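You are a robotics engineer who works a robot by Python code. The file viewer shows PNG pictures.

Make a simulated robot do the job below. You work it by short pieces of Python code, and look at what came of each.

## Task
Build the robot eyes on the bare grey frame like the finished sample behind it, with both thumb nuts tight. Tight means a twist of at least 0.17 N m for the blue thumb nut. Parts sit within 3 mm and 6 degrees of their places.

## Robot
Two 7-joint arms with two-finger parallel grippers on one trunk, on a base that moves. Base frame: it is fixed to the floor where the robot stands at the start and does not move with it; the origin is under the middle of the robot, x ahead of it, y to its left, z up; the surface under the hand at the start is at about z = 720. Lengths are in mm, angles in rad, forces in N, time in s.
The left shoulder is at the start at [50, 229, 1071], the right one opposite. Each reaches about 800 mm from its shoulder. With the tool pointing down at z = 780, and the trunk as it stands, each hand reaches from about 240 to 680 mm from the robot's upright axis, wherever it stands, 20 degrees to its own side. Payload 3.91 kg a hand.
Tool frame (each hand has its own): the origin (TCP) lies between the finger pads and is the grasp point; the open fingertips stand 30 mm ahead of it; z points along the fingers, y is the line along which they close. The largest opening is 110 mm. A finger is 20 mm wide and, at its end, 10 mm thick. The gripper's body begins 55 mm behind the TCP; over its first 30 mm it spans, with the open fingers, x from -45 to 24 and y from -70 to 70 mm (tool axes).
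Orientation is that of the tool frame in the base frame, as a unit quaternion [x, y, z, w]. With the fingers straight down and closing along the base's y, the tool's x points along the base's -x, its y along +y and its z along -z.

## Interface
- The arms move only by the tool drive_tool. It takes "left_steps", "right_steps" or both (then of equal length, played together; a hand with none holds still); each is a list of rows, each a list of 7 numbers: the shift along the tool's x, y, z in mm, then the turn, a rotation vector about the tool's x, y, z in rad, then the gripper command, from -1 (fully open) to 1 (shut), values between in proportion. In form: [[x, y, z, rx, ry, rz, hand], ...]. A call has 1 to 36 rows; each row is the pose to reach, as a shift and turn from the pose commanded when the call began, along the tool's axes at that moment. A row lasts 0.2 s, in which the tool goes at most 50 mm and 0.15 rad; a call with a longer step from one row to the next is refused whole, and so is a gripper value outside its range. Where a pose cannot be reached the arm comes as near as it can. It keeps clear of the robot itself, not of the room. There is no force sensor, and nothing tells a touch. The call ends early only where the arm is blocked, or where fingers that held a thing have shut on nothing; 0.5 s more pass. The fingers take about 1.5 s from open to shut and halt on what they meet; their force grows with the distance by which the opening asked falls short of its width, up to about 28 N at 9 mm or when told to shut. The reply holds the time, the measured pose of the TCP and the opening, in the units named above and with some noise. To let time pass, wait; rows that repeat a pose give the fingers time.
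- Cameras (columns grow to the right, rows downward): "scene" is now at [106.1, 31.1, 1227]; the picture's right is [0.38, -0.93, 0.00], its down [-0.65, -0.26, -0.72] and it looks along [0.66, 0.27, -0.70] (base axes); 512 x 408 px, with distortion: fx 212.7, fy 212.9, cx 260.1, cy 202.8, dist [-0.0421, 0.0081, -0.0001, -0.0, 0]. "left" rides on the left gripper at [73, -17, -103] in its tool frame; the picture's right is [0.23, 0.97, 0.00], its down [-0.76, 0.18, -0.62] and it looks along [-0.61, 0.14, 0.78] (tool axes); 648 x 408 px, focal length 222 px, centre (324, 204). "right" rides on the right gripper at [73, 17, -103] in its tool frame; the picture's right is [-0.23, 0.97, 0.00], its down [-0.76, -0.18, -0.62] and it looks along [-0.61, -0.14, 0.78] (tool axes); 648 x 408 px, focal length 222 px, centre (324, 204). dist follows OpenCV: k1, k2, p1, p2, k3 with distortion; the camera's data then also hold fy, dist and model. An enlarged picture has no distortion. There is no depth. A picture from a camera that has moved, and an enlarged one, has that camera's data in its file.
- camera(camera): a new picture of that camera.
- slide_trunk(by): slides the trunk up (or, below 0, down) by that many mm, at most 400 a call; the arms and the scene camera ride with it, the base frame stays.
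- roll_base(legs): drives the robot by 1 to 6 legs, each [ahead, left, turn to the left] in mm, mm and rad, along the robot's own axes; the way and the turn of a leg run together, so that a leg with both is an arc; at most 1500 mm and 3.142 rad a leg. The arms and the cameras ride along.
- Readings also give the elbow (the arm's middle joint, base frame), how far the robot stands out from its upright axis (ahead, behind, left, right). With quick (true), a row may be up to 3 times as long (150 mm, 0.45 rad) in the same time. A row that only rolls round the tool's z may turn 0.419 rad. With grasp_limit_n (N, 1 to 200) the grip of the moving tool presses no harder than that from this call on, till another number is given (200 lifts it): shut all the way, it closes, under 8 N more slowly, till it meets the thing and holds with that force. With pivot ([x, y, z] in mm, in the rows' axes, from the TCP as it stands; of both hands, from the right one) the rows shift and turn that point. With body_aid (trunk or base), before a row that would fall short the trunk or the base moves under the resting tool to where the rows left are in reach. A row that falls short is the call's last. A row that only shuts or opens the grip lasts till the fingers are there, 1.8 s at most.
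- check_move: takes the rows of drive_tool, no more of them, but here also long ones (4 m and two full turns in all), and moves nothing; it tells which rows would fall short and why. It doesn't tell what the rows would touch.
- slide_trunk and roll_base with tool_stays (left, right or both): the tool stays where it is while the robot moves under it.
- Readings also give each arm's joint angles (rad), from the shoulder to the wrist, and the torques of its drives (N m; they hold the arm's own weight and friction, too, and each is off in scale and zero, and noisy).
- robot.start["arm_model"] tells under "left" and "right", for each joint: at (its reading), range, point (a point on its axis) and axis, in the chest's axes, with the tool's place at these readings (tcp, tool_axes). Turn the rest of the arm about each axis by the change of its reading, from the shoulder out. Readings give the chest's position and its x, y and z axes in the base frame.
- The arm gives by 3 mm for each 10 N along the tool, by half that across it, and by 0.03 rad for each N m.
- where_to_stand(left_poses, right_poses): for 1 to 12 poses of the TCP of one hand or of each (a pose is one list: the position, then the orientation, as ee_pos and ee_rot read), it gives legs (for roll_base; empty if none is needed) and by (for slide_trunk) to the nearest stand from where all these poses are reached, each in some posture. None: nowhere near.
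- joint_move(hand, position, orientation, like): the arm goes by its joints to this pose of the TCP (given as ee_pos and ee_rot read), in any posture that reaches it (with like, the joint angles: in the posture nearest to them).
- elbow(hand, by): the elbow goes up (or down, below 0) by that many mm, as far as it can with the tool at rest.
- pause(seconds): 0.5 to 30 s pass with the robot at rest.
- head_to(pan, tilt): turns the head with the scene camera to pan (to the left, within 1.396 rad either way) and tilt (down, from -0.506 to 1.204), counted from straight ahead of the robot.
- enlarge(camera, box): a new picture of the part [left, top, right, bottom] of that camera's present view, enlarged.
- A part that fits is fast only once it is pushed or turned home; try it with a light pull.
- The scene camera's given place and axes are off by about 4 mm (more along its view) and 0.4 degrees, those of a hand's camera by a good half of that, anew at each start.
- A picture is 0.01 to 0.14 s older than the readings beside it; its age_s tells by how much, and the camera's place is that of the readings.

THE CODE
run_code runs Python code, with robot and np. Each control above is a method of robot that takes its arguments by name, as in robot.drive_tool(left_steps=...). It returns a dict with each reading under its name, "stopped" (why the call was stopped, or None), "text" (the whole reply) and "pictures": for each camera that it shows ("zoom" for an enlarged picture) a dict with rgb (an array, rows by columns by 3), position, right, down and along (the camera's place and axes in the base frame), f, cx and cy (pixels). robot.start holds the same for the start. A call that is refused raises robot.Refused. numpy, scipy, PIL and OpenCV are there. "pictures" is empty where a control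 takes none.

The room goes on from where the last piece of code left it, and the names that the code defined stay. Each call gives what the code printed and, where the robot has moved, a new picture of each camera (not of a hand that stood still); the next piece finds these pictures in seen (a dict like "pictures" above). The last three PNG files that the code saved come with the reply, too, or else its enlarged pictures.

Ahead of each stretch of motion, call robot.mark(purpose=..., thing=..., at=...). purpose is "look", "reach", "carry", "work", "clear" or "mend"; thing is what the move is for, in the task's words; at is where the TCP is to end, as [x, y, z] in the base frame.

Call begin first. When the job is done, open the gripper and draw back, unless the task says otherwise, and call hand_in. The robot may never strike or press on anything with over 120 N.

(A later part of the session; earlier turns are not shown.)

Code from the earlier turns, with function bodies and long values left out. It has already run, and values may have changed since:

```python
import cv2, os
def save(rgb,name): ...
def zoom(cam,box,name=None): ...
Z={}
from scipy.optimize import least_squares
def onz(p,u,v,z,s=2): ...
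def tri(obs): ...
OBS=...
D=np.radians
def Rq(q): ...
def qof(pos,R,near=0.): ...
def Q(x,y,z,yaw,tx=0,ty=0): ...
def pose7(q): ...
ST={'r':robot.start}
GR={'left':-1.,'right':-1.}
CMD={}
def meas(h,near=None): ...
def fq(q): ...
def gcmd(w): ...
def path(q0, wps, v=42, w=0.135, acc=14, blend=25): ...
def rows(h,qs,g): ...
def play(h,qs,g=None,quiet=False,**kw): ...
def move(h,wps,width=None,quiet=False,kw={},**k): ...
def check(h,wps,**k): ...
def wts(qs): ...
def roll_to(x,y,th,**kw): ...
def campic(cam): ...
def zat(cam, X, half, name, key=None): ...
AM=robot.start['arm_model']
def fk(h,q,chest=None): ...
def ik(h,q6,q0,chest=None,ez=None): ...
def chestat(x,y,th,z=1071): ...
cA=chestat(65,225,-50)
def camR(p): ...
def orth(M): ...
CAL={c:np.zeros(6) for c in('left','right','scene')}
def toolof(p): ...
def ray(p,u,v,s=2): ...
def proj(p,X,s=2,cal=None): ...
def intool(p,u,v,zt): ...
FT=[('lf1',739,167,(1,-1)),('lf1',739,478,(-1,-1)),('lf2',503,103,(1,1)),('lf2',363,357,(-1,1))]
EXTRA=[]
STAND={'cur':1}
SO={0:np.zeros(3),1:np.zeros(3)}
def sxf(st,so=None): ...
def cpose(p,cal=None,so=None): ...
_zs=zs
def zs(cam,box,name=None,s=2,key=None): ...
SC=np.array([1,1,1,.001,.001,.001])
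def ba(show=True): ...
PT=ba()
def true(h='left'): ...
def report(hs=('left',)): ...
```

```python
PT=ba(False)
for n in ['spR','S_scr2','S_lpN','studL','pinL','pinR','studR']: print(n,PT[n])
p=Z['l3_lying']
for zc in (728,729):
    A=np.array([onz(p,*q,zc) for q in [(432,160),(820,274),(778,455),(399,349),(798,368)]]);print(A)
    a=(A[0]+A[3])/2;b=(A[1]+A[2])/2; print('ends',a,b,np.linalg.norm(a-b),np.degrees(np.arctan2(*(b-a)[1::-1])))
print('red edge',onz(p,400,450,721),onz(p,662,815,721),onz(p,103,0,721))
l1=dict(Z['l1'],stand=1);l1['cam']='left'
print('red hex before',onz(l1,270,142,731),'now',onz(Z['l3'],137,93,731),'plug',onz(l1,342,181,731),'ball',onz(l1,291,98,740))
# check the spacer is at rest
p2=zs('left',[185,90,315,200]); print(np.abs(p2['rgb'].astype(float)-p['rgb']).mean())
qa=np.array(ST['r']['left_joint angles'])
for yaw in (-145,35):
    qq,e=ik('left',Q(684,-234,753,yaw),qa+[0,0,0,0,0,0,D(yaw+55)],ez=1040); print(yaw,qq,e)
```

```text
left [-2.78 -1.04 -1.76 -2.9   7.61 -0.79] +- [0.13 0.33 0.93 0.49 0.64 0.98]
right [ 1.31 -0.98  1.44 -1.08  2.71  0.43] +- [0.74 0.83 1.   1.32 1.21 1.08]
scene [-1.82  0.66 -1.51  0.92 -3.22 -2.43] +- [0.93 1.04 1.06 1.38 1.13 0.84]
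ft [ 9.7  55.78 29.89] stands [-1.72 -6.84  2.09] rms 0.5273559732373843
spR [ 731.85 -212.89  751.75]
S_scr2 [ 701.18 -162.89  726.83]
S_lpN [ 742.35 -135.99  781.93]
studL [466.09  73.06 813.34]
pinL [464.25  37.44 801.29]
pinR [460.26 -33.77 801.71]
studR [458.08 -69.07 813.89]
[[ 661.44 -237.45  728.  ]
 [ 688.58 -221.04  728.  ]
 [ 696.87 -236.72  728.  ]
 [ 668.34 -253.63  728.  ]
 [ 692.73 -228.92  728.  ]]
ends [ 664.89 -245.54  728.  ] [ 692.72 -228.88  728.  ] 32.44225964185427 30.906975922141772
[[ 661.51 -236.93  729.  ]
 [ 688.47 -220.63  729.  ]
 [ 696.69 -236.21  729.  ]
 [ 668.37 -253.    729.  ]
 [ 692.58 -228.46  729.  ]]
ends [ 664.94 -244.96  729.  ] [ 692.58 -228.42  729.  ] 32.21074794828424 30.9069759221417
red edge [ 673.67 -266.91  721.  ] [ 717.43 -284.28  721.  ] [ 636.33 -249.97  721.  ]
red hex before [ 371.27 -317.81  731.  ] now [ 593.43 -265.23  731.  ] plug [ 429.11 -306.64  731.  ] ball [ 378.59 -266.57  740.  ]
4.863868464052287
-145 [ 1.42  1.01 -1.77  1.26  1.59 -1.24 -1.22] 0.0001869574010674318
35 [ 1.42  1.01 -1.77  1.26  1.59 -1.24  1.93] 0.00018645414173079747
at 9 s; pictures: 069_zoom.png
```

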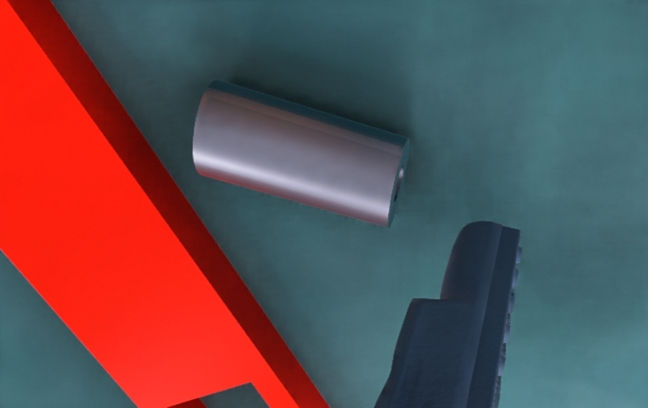

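```python
print('red hex before',onz(l1,270,142,730,1),'now',onz(Z['l3'],137,93,730,1))
def Qlevel(stud,z,al,turn=-180,zt=24):
    a=D(al); d=np.array([np.cos(a),np.sin(a)])
    return Q(stud[0]-zt*d[0],stud[1]-zt*d[1],z,al+turn,90*np.sin(a),-90*np.cos(a))
print(Rq(Qlevel((466,73),786,-45)))
for al in (-45,-35):
  for turn in (-180,180):
    q=np.array([1.68,1.08,-1.63,1.2,1.6,-1.6,-1.3]); a=Q(740,130,915,-139); b=Qlevel((466,73),860,al,turn); mx=0
    for t in np.linspace(0,1,16):
        q,e=ik('left',a+(b-a)*t,q,cA); mx=max(mx,e)
    q2,e=ik('left',Qlevel((466,73),786,al,turn),q,cA)
    print(al,turn,q,round(mx,1),q2,round(e,1),fk('left',q2,cA)[2][[3,5]].ravel())
```

```text
red hex before [ 620.51 -265.67  730.  ] now [ 624.39 -262.93  730.  ]
[[ 0.   -0.71  0.71]
 [-0.   -0.71 -0.71]
 [ 1.   -0.   -0.  ]]
-45 -180 [-0.73 -0.17 -0.11  2.46 -0.34 -0.17 -3.  ] 18.6 [-0.72 -0.21 -0.03  2.22 -0.32  0.08 -3.  ] 0.0 [104.39 434.75 830.07 314.74 224.38 786.12]
-45 180 [-0.74 -0.34 -0.04  2.46  0.6  -0.2   2.28] 18.6 [-0.72 -0.13 -0.07  2.22  0.64  0.1   2.36] 0.0 [120.92 450.75 826.36 314.77 224.41 786.09]
-35 -180 [ 0.83  0.84 -1.91  2.42 -0.94 -2.01 -1.42] 15.0 [ 0.73  0.78 -1.95  2.18 -0.98 -1.96 -1.24] 0.0 [526.01 350.12 892.1  290.71 195.76 786.07]
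-35 180 [-0.75 -0.4  -0.11  2.43 -0.23 -0.09  3.  ] 15.0 [-0.72 -0.4  -0.06  2.18  0.19  0.15  2.61] 0.0 [ 67.28 388.44 844.32 290.77 195.85 786.1 ]
at 9 s; pictures: none, as the robot has not moved
```

```python
cA=chestat(65,225,-50)
rg=np.array(AM['left']['range'])
for nm,stud in (('L',(466,73)),('R',(458,-69))):
  for al in (-60,-45,-30,-15):
    out=[]
    for ez in (900,960,1020):
        q,e=ik('left',Qlevel(stud,850,al),np.array([1.0,0.5,-1.6,1.8,-0.5,-1.2,-1.4]),cA,ez=ez+30)
        q2,e2=ik('left',Qlevel(stud,786,al),q,cA,ez=ez)
        print(nm,al,ez,q,round(e),q2,round(e2),fk('left',q2,cA)[2][3])
```

```text
L -60 900 [-0.21  1.15 -0.82  2.43 -1.23 -0.98 -1.31] 0 [-0.23  1.03 -0.87  2.22 -1.43 -0.94 -1.16] 0 [452.9  520.31 900.04]
L -60 960 [ 0.95  1.21 -2.09  2.43 -1.15 -1.39 -1.14] 0 [ 0.9   1.06 -2.17  2.22 -1.21 -1.48 -1.01] 0 [552.82 408.84 959.91]
L -60 1020 [ 1.37  1.04 -2.57  2.43 -1.08 -1.62 -1.03] 0 [ 1.21  0.88 -2.57  2.22 -1.09 -1.72 -0.91] 0 [570.59 340.24 983.59]
L -45 900 [ 0.71  1.01 -1.84  2.43 -1.05 -1.7  -1.36] 0 [ 0.54  0.95 -1.77  2.22 -1.14 -1.64 -1.24] 0 [519.89 412.25 900.15]
L -45 960 [ 1.22  0.81 -2.39  2.43 -0.86 -2.01 -1.14] 0 [ 1.09  0.73 -2.41  2.22 -0.88 -2.01 -1.01] 0 [555.97 302.55 947.71]
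L -45 1020 [ 1.22  0.81 -2.4   2.43 -0.86 -2.01 -1.13] 0 [ 1.1   0.73 -2.41  2.22 -0.88 -2.01 -1.  ] 0 [556.11 302.34 948.09]
L -30 900 [ 0.65  0.79 -1.72  2.36 -1.   -2.01 -1.51] 0 [ 0.65  0.74 -1.84  2.16 -0.98 -2.01 -1.3 ] 0 [513.15 348.91 875.06]
L -30 960 [ 0.66  0.79 -1.72  2.36 -1.   -2.01 -1.51] 0 [ 0.65  0.74 -1.84  2.16 -0.98 -2.01 -1.3 ] 0 [513.37 348.83 875.32]
L -30 1020 [ 0.66  0.79 -1.72  2.36 -1.   -2.01 -1.5 ] 1 [ 0.66  0.74 -1.84  2.16 -0.98 -2.01 -1.3 ] 0 [513.59 348.75 875.58]
L -15 900 [ 0.32  0.57 -1.3   2.24 -1.19 -2.01 -1.77] 0 [ 0.32  0.57 -1.4   2.05 -1.14 -2.01 -1.53] 0 [445.85 362.75 814.8 ]
L -15 960 [ 0.32  0.57 -1.3   2.24 -1.19 -2.01 -1.77] 0 [ 0.32  0.57 -1.4   2.05 -1.14 -2.01 -1.53] 0 [446.02 362.76 814.91]
L -15 1020 [ 0.32  0.57 -1.3   2.24 -1.19 -2.01 -1.76] 1 [ 0.32  0.57 -1.4   2.05 -1.14 -2.01 -1.53] 0 [446.19 362.77 815.03]
R -60 900 [ 0.93  0.8  -1.74  2.17 -0.8  -1.33 -1.34] 0 [ 0.8   0.74 -1.75  1.99 -0.95 -1.3  -1.22] 0 [531.86 327.86 900.03]
R -60 960 [ 1.28  0.7  -2.14  2.17 -0.69 -1.53 -1.13] 0 [ 1.18  0.61 -2.21  1.99 -0.77 -1.55 -1.  ] 0 [552.23 256.68 959.98]
R -60 1020 [ 1.55  0.5  -2.46  2.17 -0.52 -1.7  -0.88] 0 [ 1.44  0.37 -2.57  1.99 -0.53 -1.76 -0.73] 0 [ 535.2   177.46 1015.78]
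R -45 900 [ 1.04  0.58 -1.86  2.11 -0.65 -1.76 -1.34] 0 [ 0.93  0.54 -1.9   1.93 -0.75 -1.71 -1.23] 0 [521.1  259.76 900.02]
R -45 960 [ 1.32  0.47 -2.16  2.11 -0.44 -1.9  -1.1 ] 0 [ 1.23  0.39 -2.26  1.92 -0.48 -1.89 -0.96] 0 [525.9  192.49 959.97]
R -45 1020 [ 1.55  0.28 -2.42  2.11 -0.17 -1.99 -0.8 ] 0 [ 1.46  0.14 -2.57  1.92 -0.11 -1.99 -0.61] 0 [ 492.63  120.85 1019.23]
R -30 900 [ 0.97  0.41 -1.75  1.98 -0.62 -2.01 -1.42] 0 [ 0.98  0.35 -1.93  1.8  -0.54 -2.01 -1.19] 0 [496.59 203.36 899.9 ]
R -30 960 [ 0.97  0.41 -1.75  1.98 -0.61 -2.01 -1.42] 0 [ 0.99  0.35 -1.93  1.8  -0.54 -2.01 -1.19] 0 [496.84 202.93 900.55]
R -30 1020 [ 0.97  0.41 -1.75  1.98 -0.61 -2.01 -1.42] 1 [ 0.99  0.35 -1.94  1.8  -0.54 -2.01 -1.18] 1 [497.07 202.59 901.13]
R -15 900 [ 0.65  0.24 -1.36  1.79 -0.93 -2.01 -1.7 ] 0 [ 0.66  0.23 -1.49  1.62 -0.85 -2.01 -1.47] 0 [433.45 221.69 830.11]
R -15 960 [ 0.65  0.24 -1.36  1.79 -0.93 -2.01 -1.7 ] 0 [ 0.66  0.23 -1.5   1.62 -0.85 -2.01 -1.47] 0 [433.61 221.61 830.26]
R -15 1020 [ 0.65  0.24 -1.36  1.79 -0.93 -2.01 -1.7 ] 1 [ 0.66  0.23 -1.5   1.62 -0.84 -2.01 -1.46] 0 [433.78 221.53 830.41]
at 9 s; pictures: none, as the robot has not moved
```

```python
u=np.array([np.cos(D(30.9)),np.sin(D(30.9))]); g=np.array([692.7,-228.9])-8*u
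robot.mark(purpose='mend',thing='spacer',at=[float(g[0]),float(g[1]),753])
W=[Q(731.9,-212.9,805,-55),Q(g[0],g[1],805,-149.1),Q(g[0],g[1],782,-149.1)]
check('left',W,v=[20,36,12],blend=20)
move('left',W,v=[20,36,12],blend=20,acc=10)
zat('left',[g[0],g[1],735],32,'z1.png','l4_sp')
zat('left',[685,-130,760],70,'z2.png','l4_sample')
```

```text
19 rows: every row is in reach
t 12.9 stopped None chest [61.4, -1.4, 1073.5]
left tool [ 685.34 -233.28  781.14 -149.09   -0.      0.04] err [-0.5  -0.27 -0.86  0.01 -0.    0.04] read err [-0.44  0.41 -0.5 ] w 33.7
  q [1.407, 1.035, -1.658, 1.29, 1.555, -1.328, -1.288] elbow [590.9, 44.4, 1044.6] tau [11.07, 2.69, 5.6, 0.7, -0.11, -0.01, 0.17]
at 13 s; pictures: scene, left, z1.png, z2.png
```

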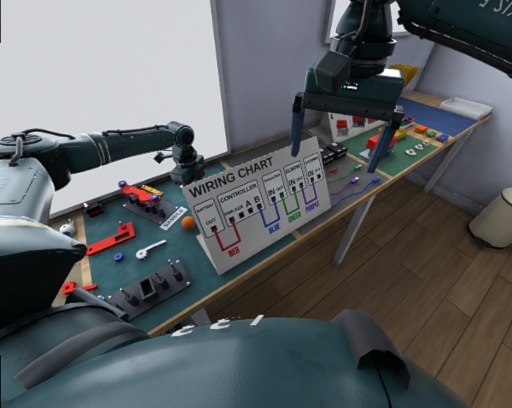

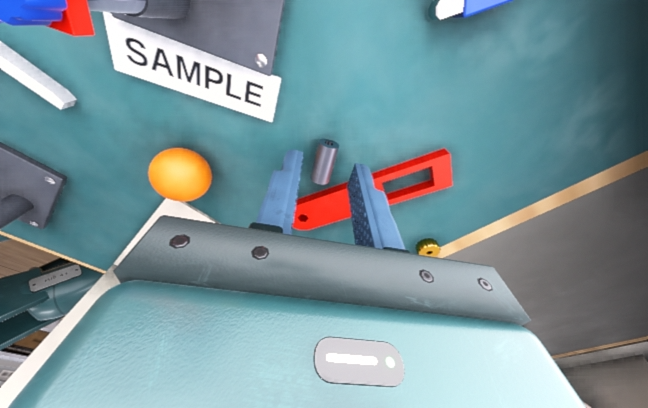

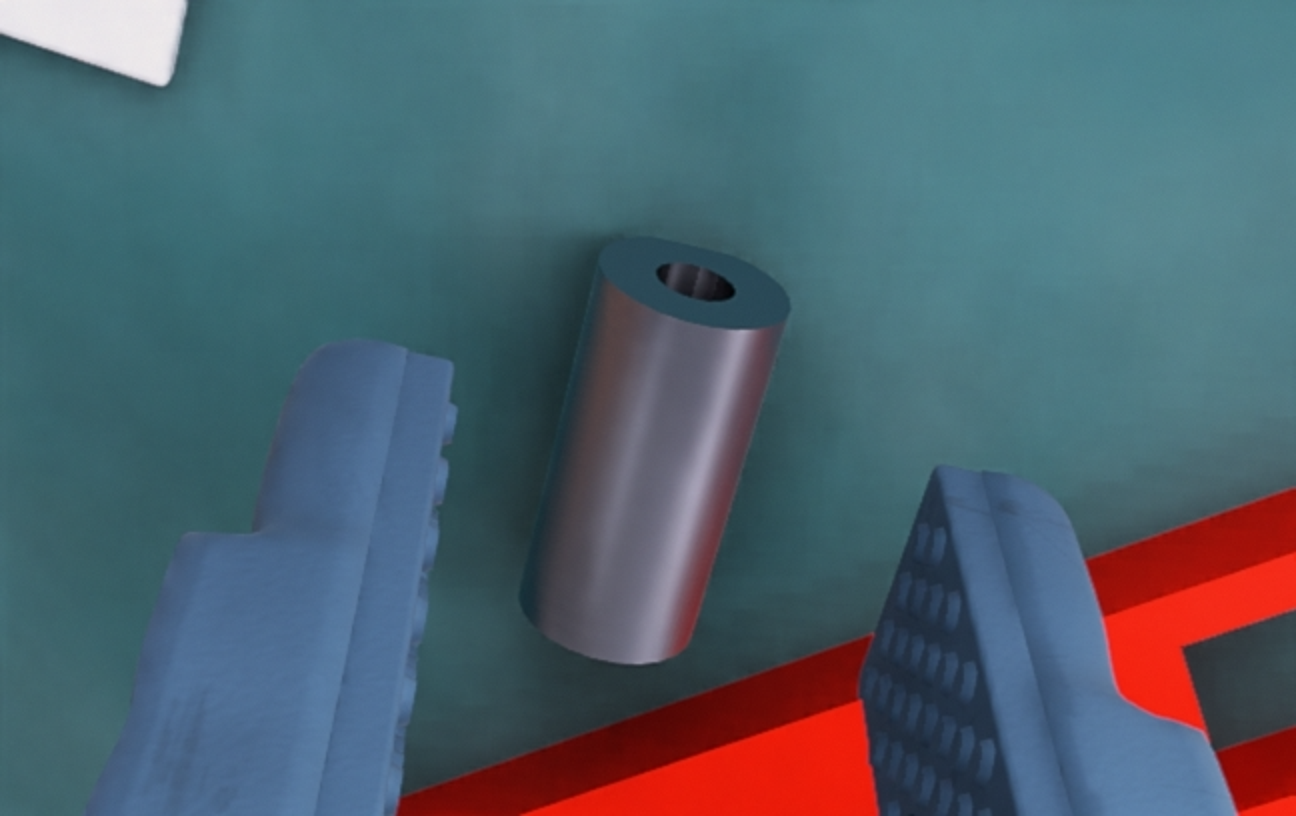

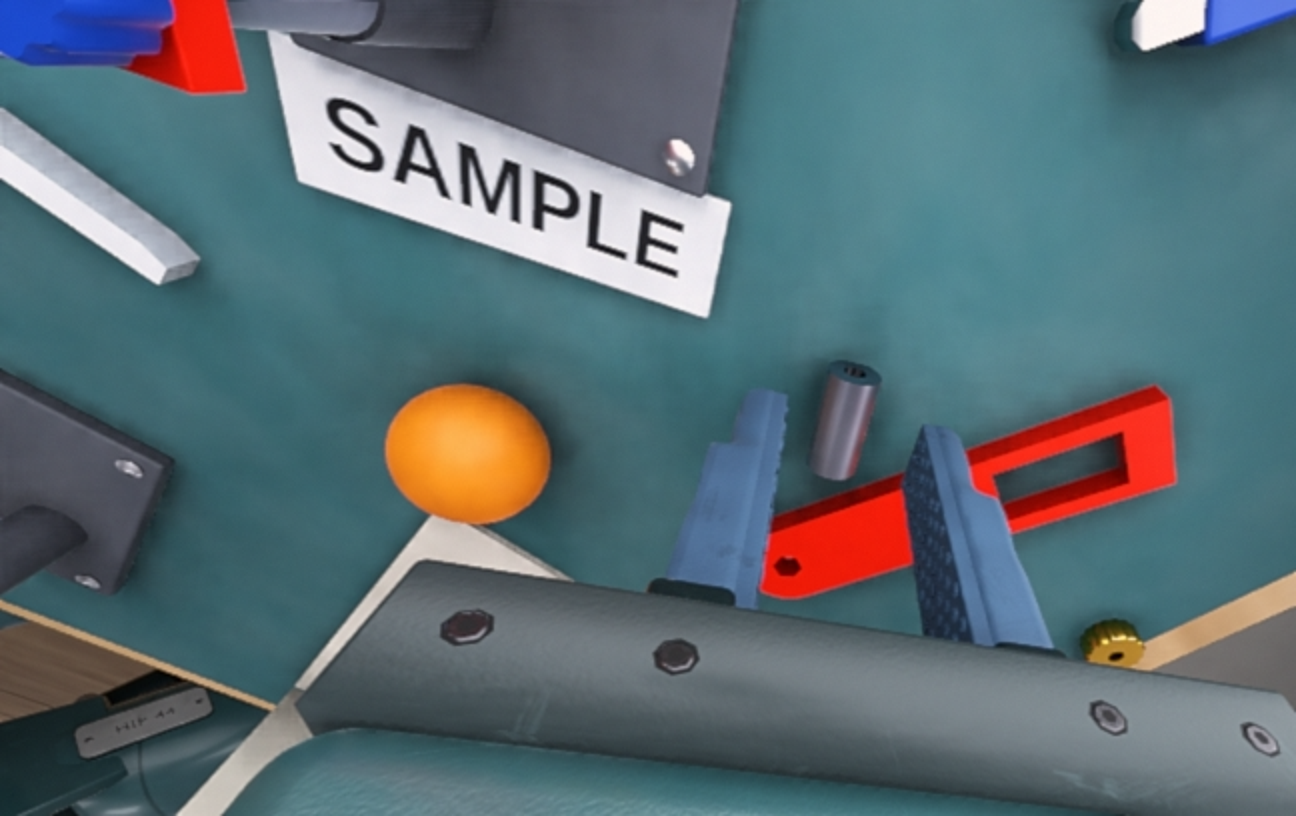

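```python
OBS['spEnd']=[('l3_lying',798,368),('l4_sp',695.5,282)]
OBS['S_scr2']+=[('l4_sample',679,157)]
OBS['scrFR']+=[('l4_sample',129,468)];OBS['scrNR']+=[('l4_sample',88,582)]
OBS['lab1']=[('l4_sample',709,319),('l2_sample',172,304),('l1_sample',99,428),('s1_sample',892,479),('r_sample',47,220),('l_sample',197,23)]
OBS['lab2']=[('l4_sample',297,182),('s1_sample',663,698)]
PT=ba(False)
for n in ['spR','spEnd','lab1','lab2','S_scr2','scrFR','scrNR','studL']: print(n,PT[n],tri(OBS[n])[1])
p=Z['l4_sp']; zc=PT['spEnd'][2]
A=np.array([onz(p,*q,zc) for q in [(599,260),(790,308),(691,640),(519,598)]]);print(A)
a=(A[2]+A[3])/2;b=(A[1]+A[0])/2; print('ends',a,b,np.linalg.norm(a-b),np.degrees(np.arctan2(*(b-a)[1::-1])))
print('red edge in tool',intool(p,400,797,61),intool(p,870,635,61),intool(p,1295,490,61))
```

```text
left [-2.7  -1.15 -1.13 -3.    7.69 -0.99] +- [0.11 0.32 0.56 0.47 0.56 0.96]
right [ 1.3  -0.83  2.15 -0.75  2.99  0.27] +- [0.65 0.79 0.65 1.29 1.14 1.06]
scene [-1.47  0.85 -0.99  0.97 -3.57 -2.53] +- [0.85 0.99 0.73 1.34 1.09 0.81]
ft [ 9.61 55.53 29.85] stands [-1.96 -7.44  2.54] rms 0.5414087332971788
spR [ 732.17 -213.06  751.17] [0.23 0.25 0.26 0.71 0.26 0.22]
spEnd [ 693.1  -229.06  727.12] [0.14 0.14]
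lab1 [ 674.72 -189.96  721.75] [0.35 0.36 0.89 0.55 0.29 0.39]
lab2 [632.25 -99.9  722.74] [0.1 0.1]
S_scr2 [ 701.47 -163.04  726.28] [0.06 0.36 0.64 0.44 0.44 0.37 0.11]
scrFR [507.33 -85.19 726.41] [0.05 0.25 0.28]
scrNR [433.91 -81.39 726.46] [0.08 0.16 0.14 0.11]
studL [466.32  72.66 812.62] [0.16 0.09 0.08]
[[ 689.09 -222.11  727.12]
 [ 696.92 -235.98  727.12]
 [ 668.78 -252.86  727.12]
 [ 661.23 -238.68  727.12]]
ends [ 665.   -245.77  727.12] [ 693.   -229.04  727.12] 32.61489187416628 30.85872535371412
red edge in tool [-53.43 -14.26  61.  ] [-24.19  25.91  61.  ] [-0.62 58.54 61.  ]
at 13 s; pictures: none, as the robot has not moved
```

```python
def grip(width=None,h='left',**kw):
    return play(h,[CMD[h].copy()],1. if width is None else gcmd(width),**kw)
def down_and_grip(q,v=9,h='left',**kw):
    qs=path(CMD[h],[q],v=v,acc=6); qs=np.vstack([qs,qs[-1]]); g=np.r_[[GR[h]]*(len(qs)-1),1.]
    return play(h,qs,g,**kw)
g=np.array([693.05,-229.05])-8*u
robot.mark(purpose='mend',thing='spacer',at=[float(g[0]),float(g[1]),753])
down_and_grip(Q(g[0]+0.4,g[1]+0.3,753.2,-149.1))
zat('left',[g[0],g[1],730],28,'z1.png','l5_sp')
```

```text
t 15.0 stopped None chest [61.4, -1.5, 1073.5]
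left tool [ 685.2  -233.07  751.85 -149.02    0.04   -0.02] err [-1.38 -0.22 -1.35  0.08  0.04 -0.02] read err [ 1.51  0.76 -0.8 ] w 13.9
  q [1.347, 1.011, -1.66, 1.246, 1.548, -1.269, -1.302] elbow [591.7, 39.2, 1029.7] tau [11.55, 2.87, 5.51, 1.01, -0.06, -0.08, 0.16]
at 15 s; pictures: scene, left, z1.png
```

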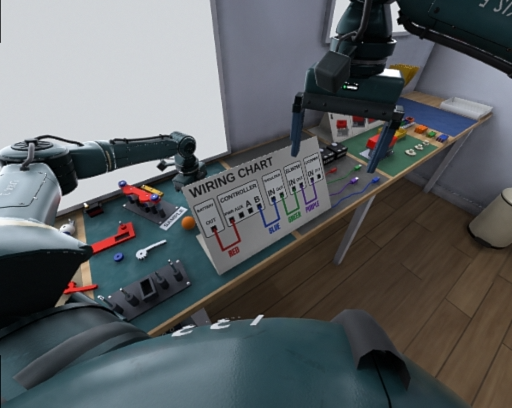

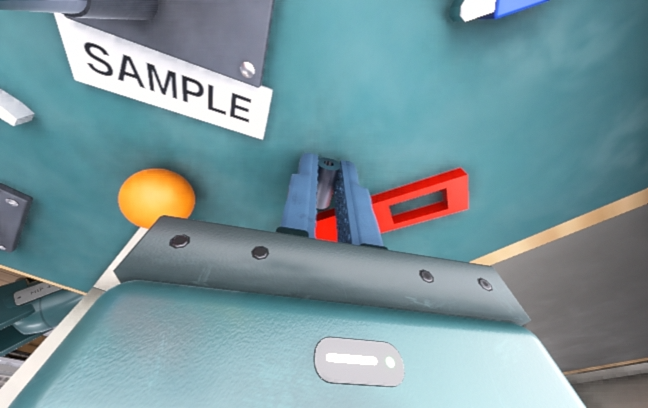

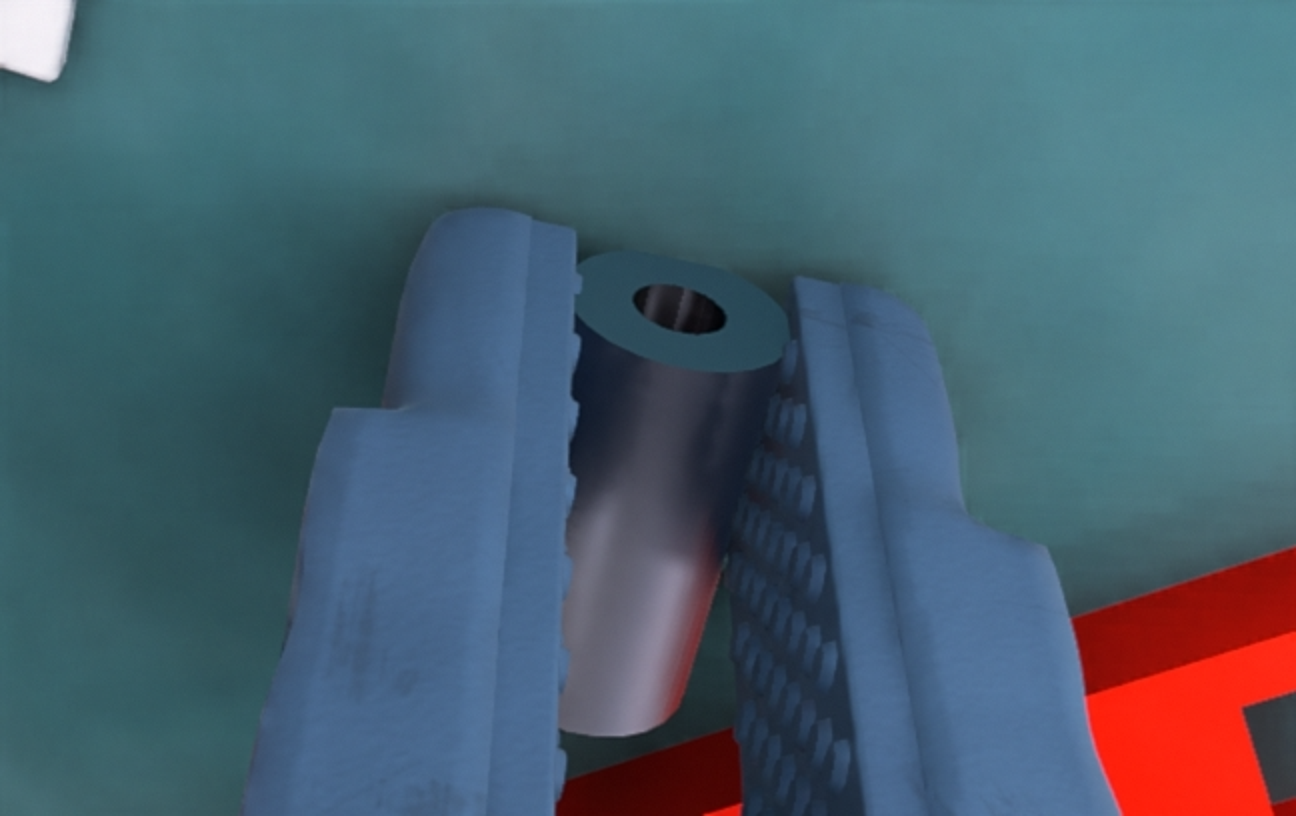

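```python
print(intool(Z['l5_sp'],679,309,24.7))
robot.mark(purpose='carry',thing='spacer',at=[449,90,786])
move('left',[Q(*CMD['left'][:2],800,-149.1),Q(660,-215,900,-149.1)],v=[20,35])
r=roll_to(65,228,D(-50))
SO[2]=np.zeros(3); STAND['cur']=2
zs('scene',[130,180,330,340],'z1.png',key='s6')
P,R=toolof(dict(campic('left'),cam='left'))
zat('left',P+R@[0,0,24],28,'z2.png','l6_sp')
```

```text
[ 7.94 -0.38 24.7 ]
t 17.1 stopped None chest [61.4, -1.3, 1070.6]
left tool [ 659.6  -216.35  898.35 -148.94   -0.02    0.03] err [-0.4  -1.35 -1.65  0.16 -0.02  0.03] read err [ 0.9 -0.1 -1.8] w 13.9
  q [1.627, 1.15, -1.592, 1.511, 1.593, -1.602, -1.185] elbow [595.3, 80.6, 1078.3] tau [10.79, 0.03, 5.99, 1.04, -0.04, -0.09, 0.12]
t: 19.2
left_ee_pos: [694.5, 118.8, 898.9]
left_ee_rot: [0.937, 0.35, -0.001, 0.0]
left_grip_width: 13.9
left_joint angles: [1.627, 1.15, -1.592, 1.511, 1.593, -1.602, -1.185]
left_joint torques: [10.83, 0.53, 6.34, 1.03, -0.03, -0.01, 0.13]
left_elbow: [580.6, 397.2, 1079.4]
right_ee_pos: [358.0, -71.5, 1071.3]
right_ee_rot: [0.426, 0.905, 0.0, 0.0]
right_grip_width: 109.6
right_joint angles: [1.911, 0.11, -1.386, 1.415, -1.26, 1.833, -1.763]
right_joint torques: [11.67, 1.24, 3.87, -2.26, 0.01, -0.35, 0.07]
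right_elbow: [95.5, -194.9, 1179.7]
trunk travel left (down, up): [-291.0, 212.0]
robot x, y, heading: [63.7, 225.3, -0.879]
stands out: [539.0, 295.0, 561.0, 304.0]
chest position: [66.4, 225.5, 1070.5]
chest axes: [[0.6371, -0.7708, 0.0001], [0.7708, 0.6371, -0.0001], [0.0, 0.0001, 1.0]]
head pan, tilt: [0.384, 0.771]
at 19 s; pictures: scene, right, left, z1.png, z2.png
```

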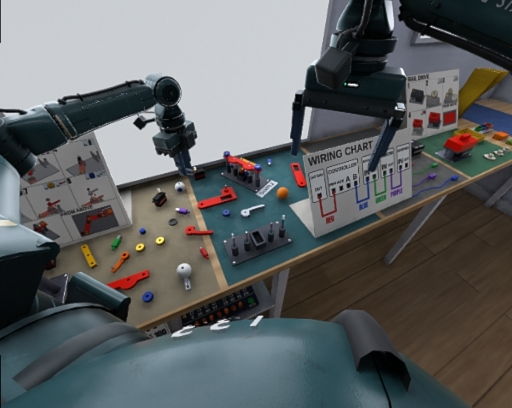

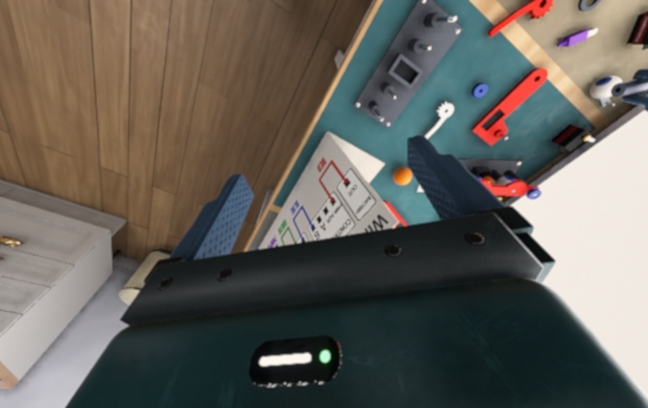

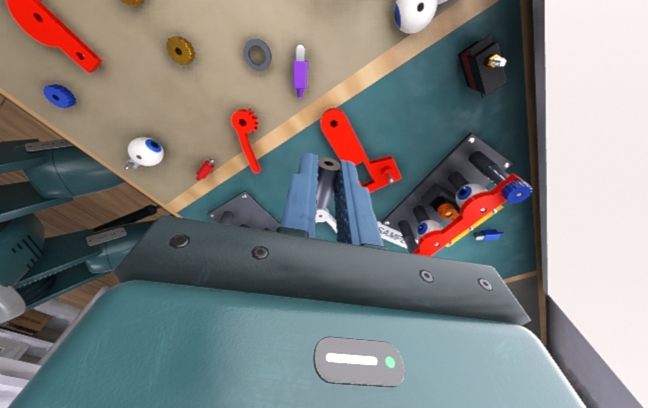

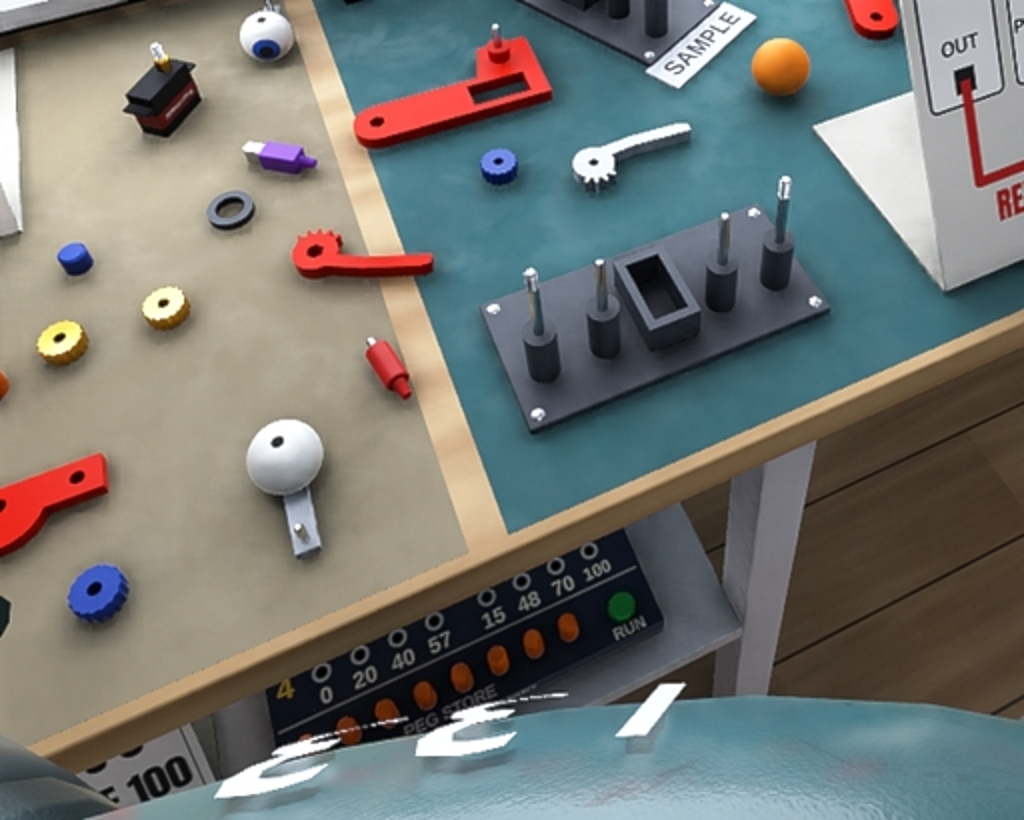

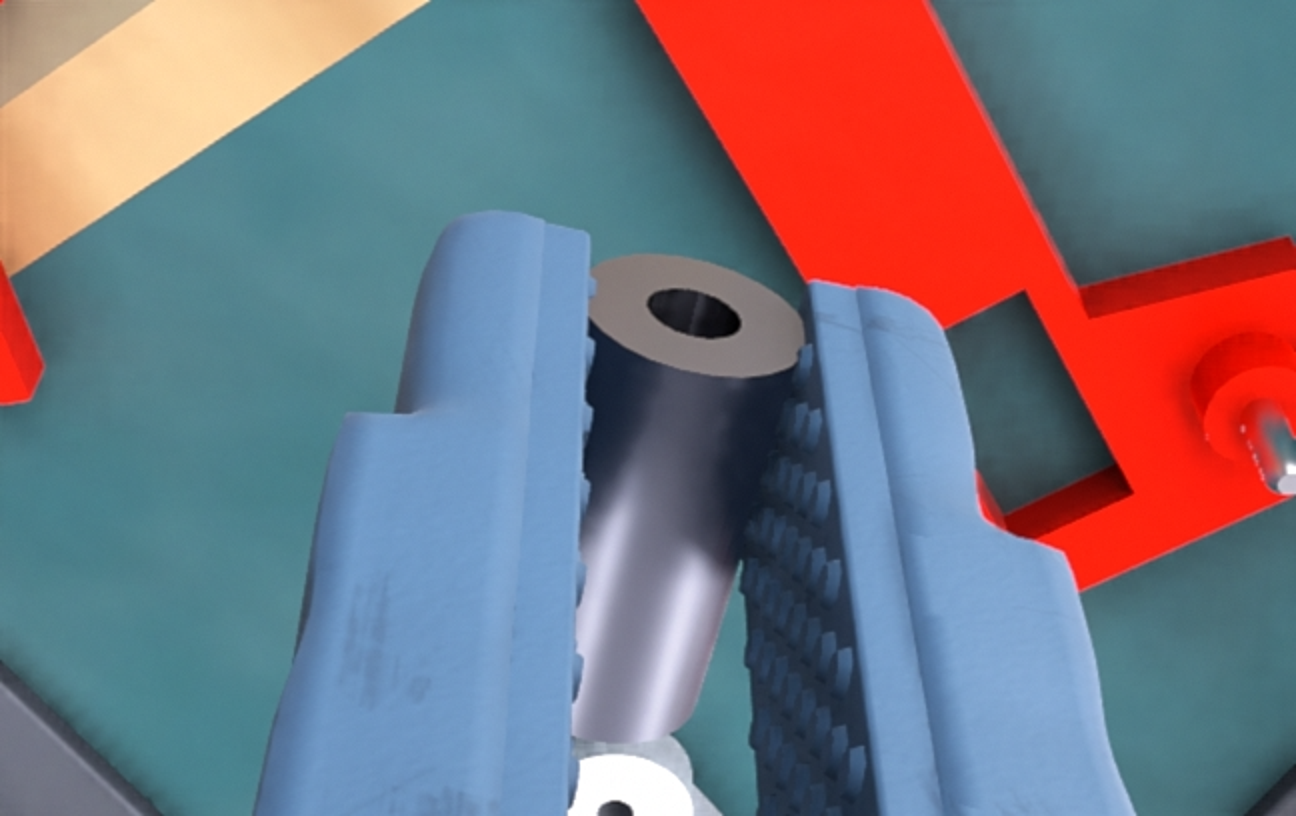

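```python
print(intool(Z['l6_sp'],694,313,24.7))
zat('scene',[470,2,770],85,'z1.png','s6_frame')
zat('right',[470,2,765],120,'z2.png','r6_frame')
zs('left',[20,30,300,220],'z3.png',key='l6_a')
```

```text
[ 7.95 -0.35 24.7 ]
at 19 s; pictures: z1.png, z2.png, z3.png
```

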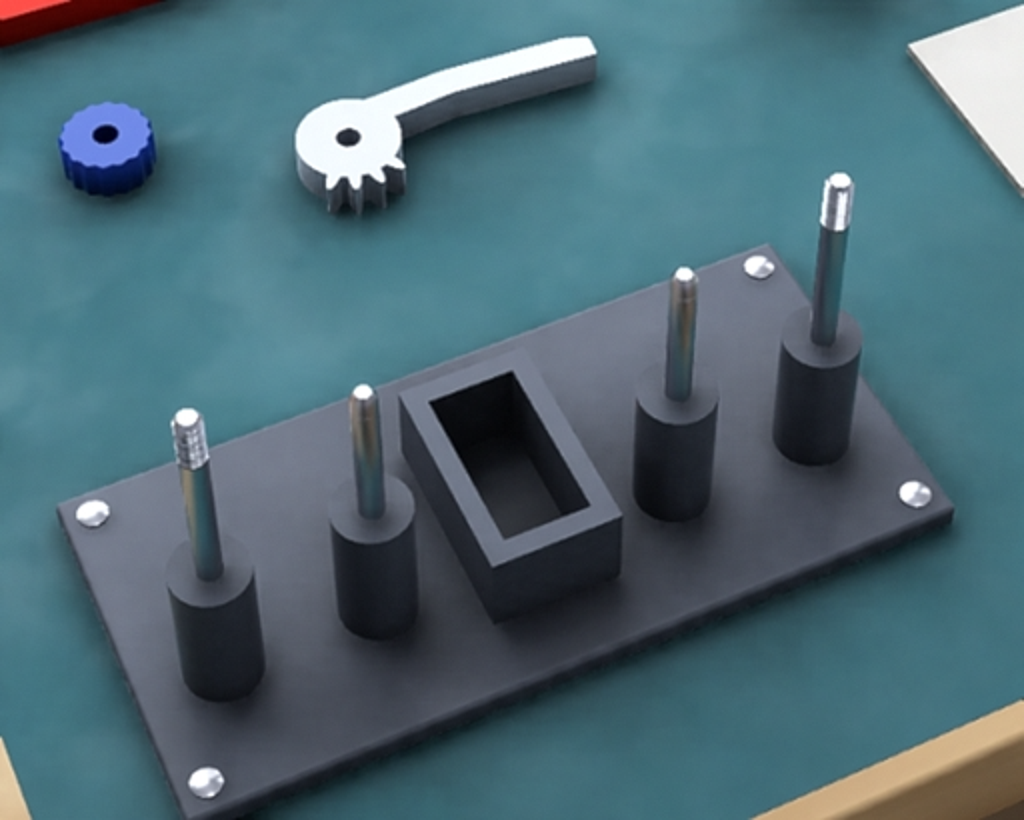

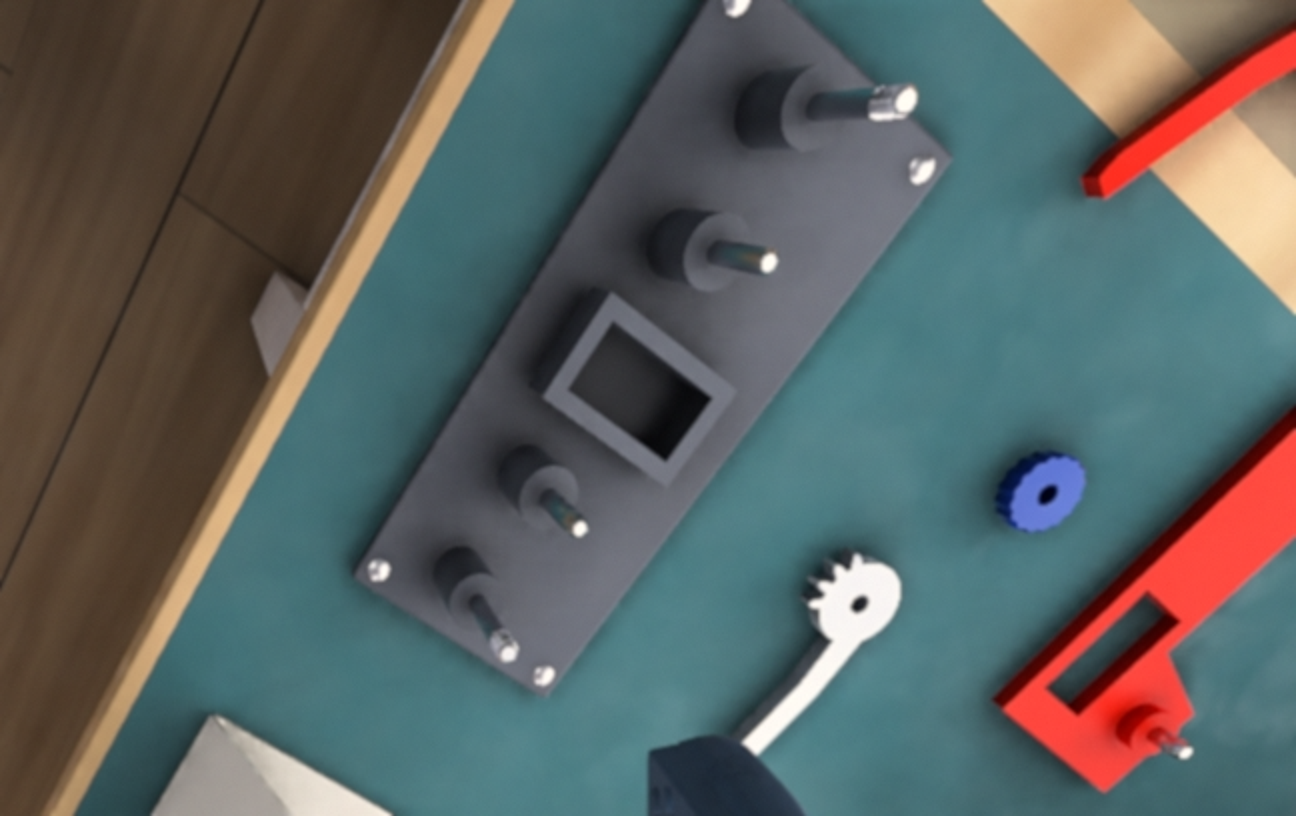

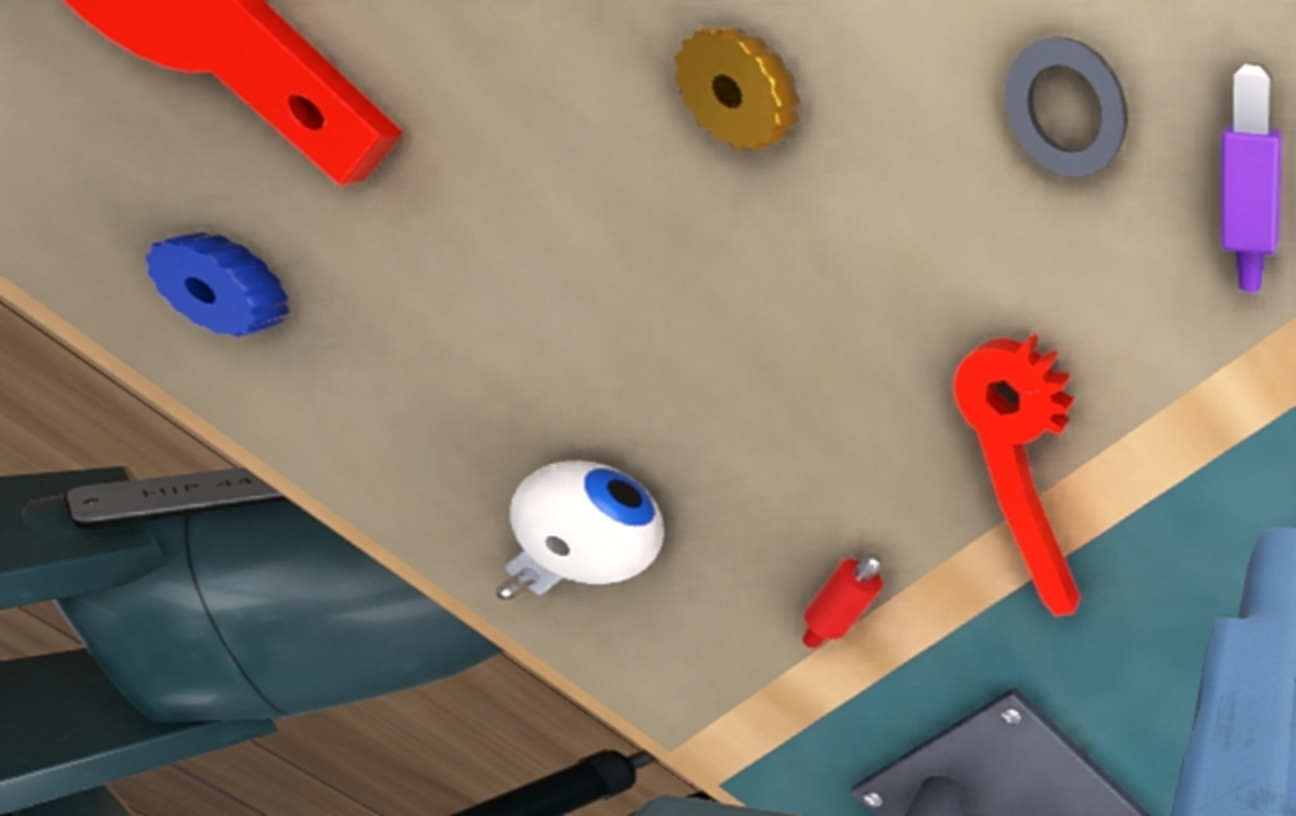

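```python
zs('left',[380,120,560,260],'z1.png',key='l6_sample')
zs('left',[0,120,200,340],'z2.png',key='l6_body')
zat('scene',[790,20,760],140,'z3.png','s6_sample')
```

```text
at 19 s; pictures: z1.png, z2.png, z3.png
```

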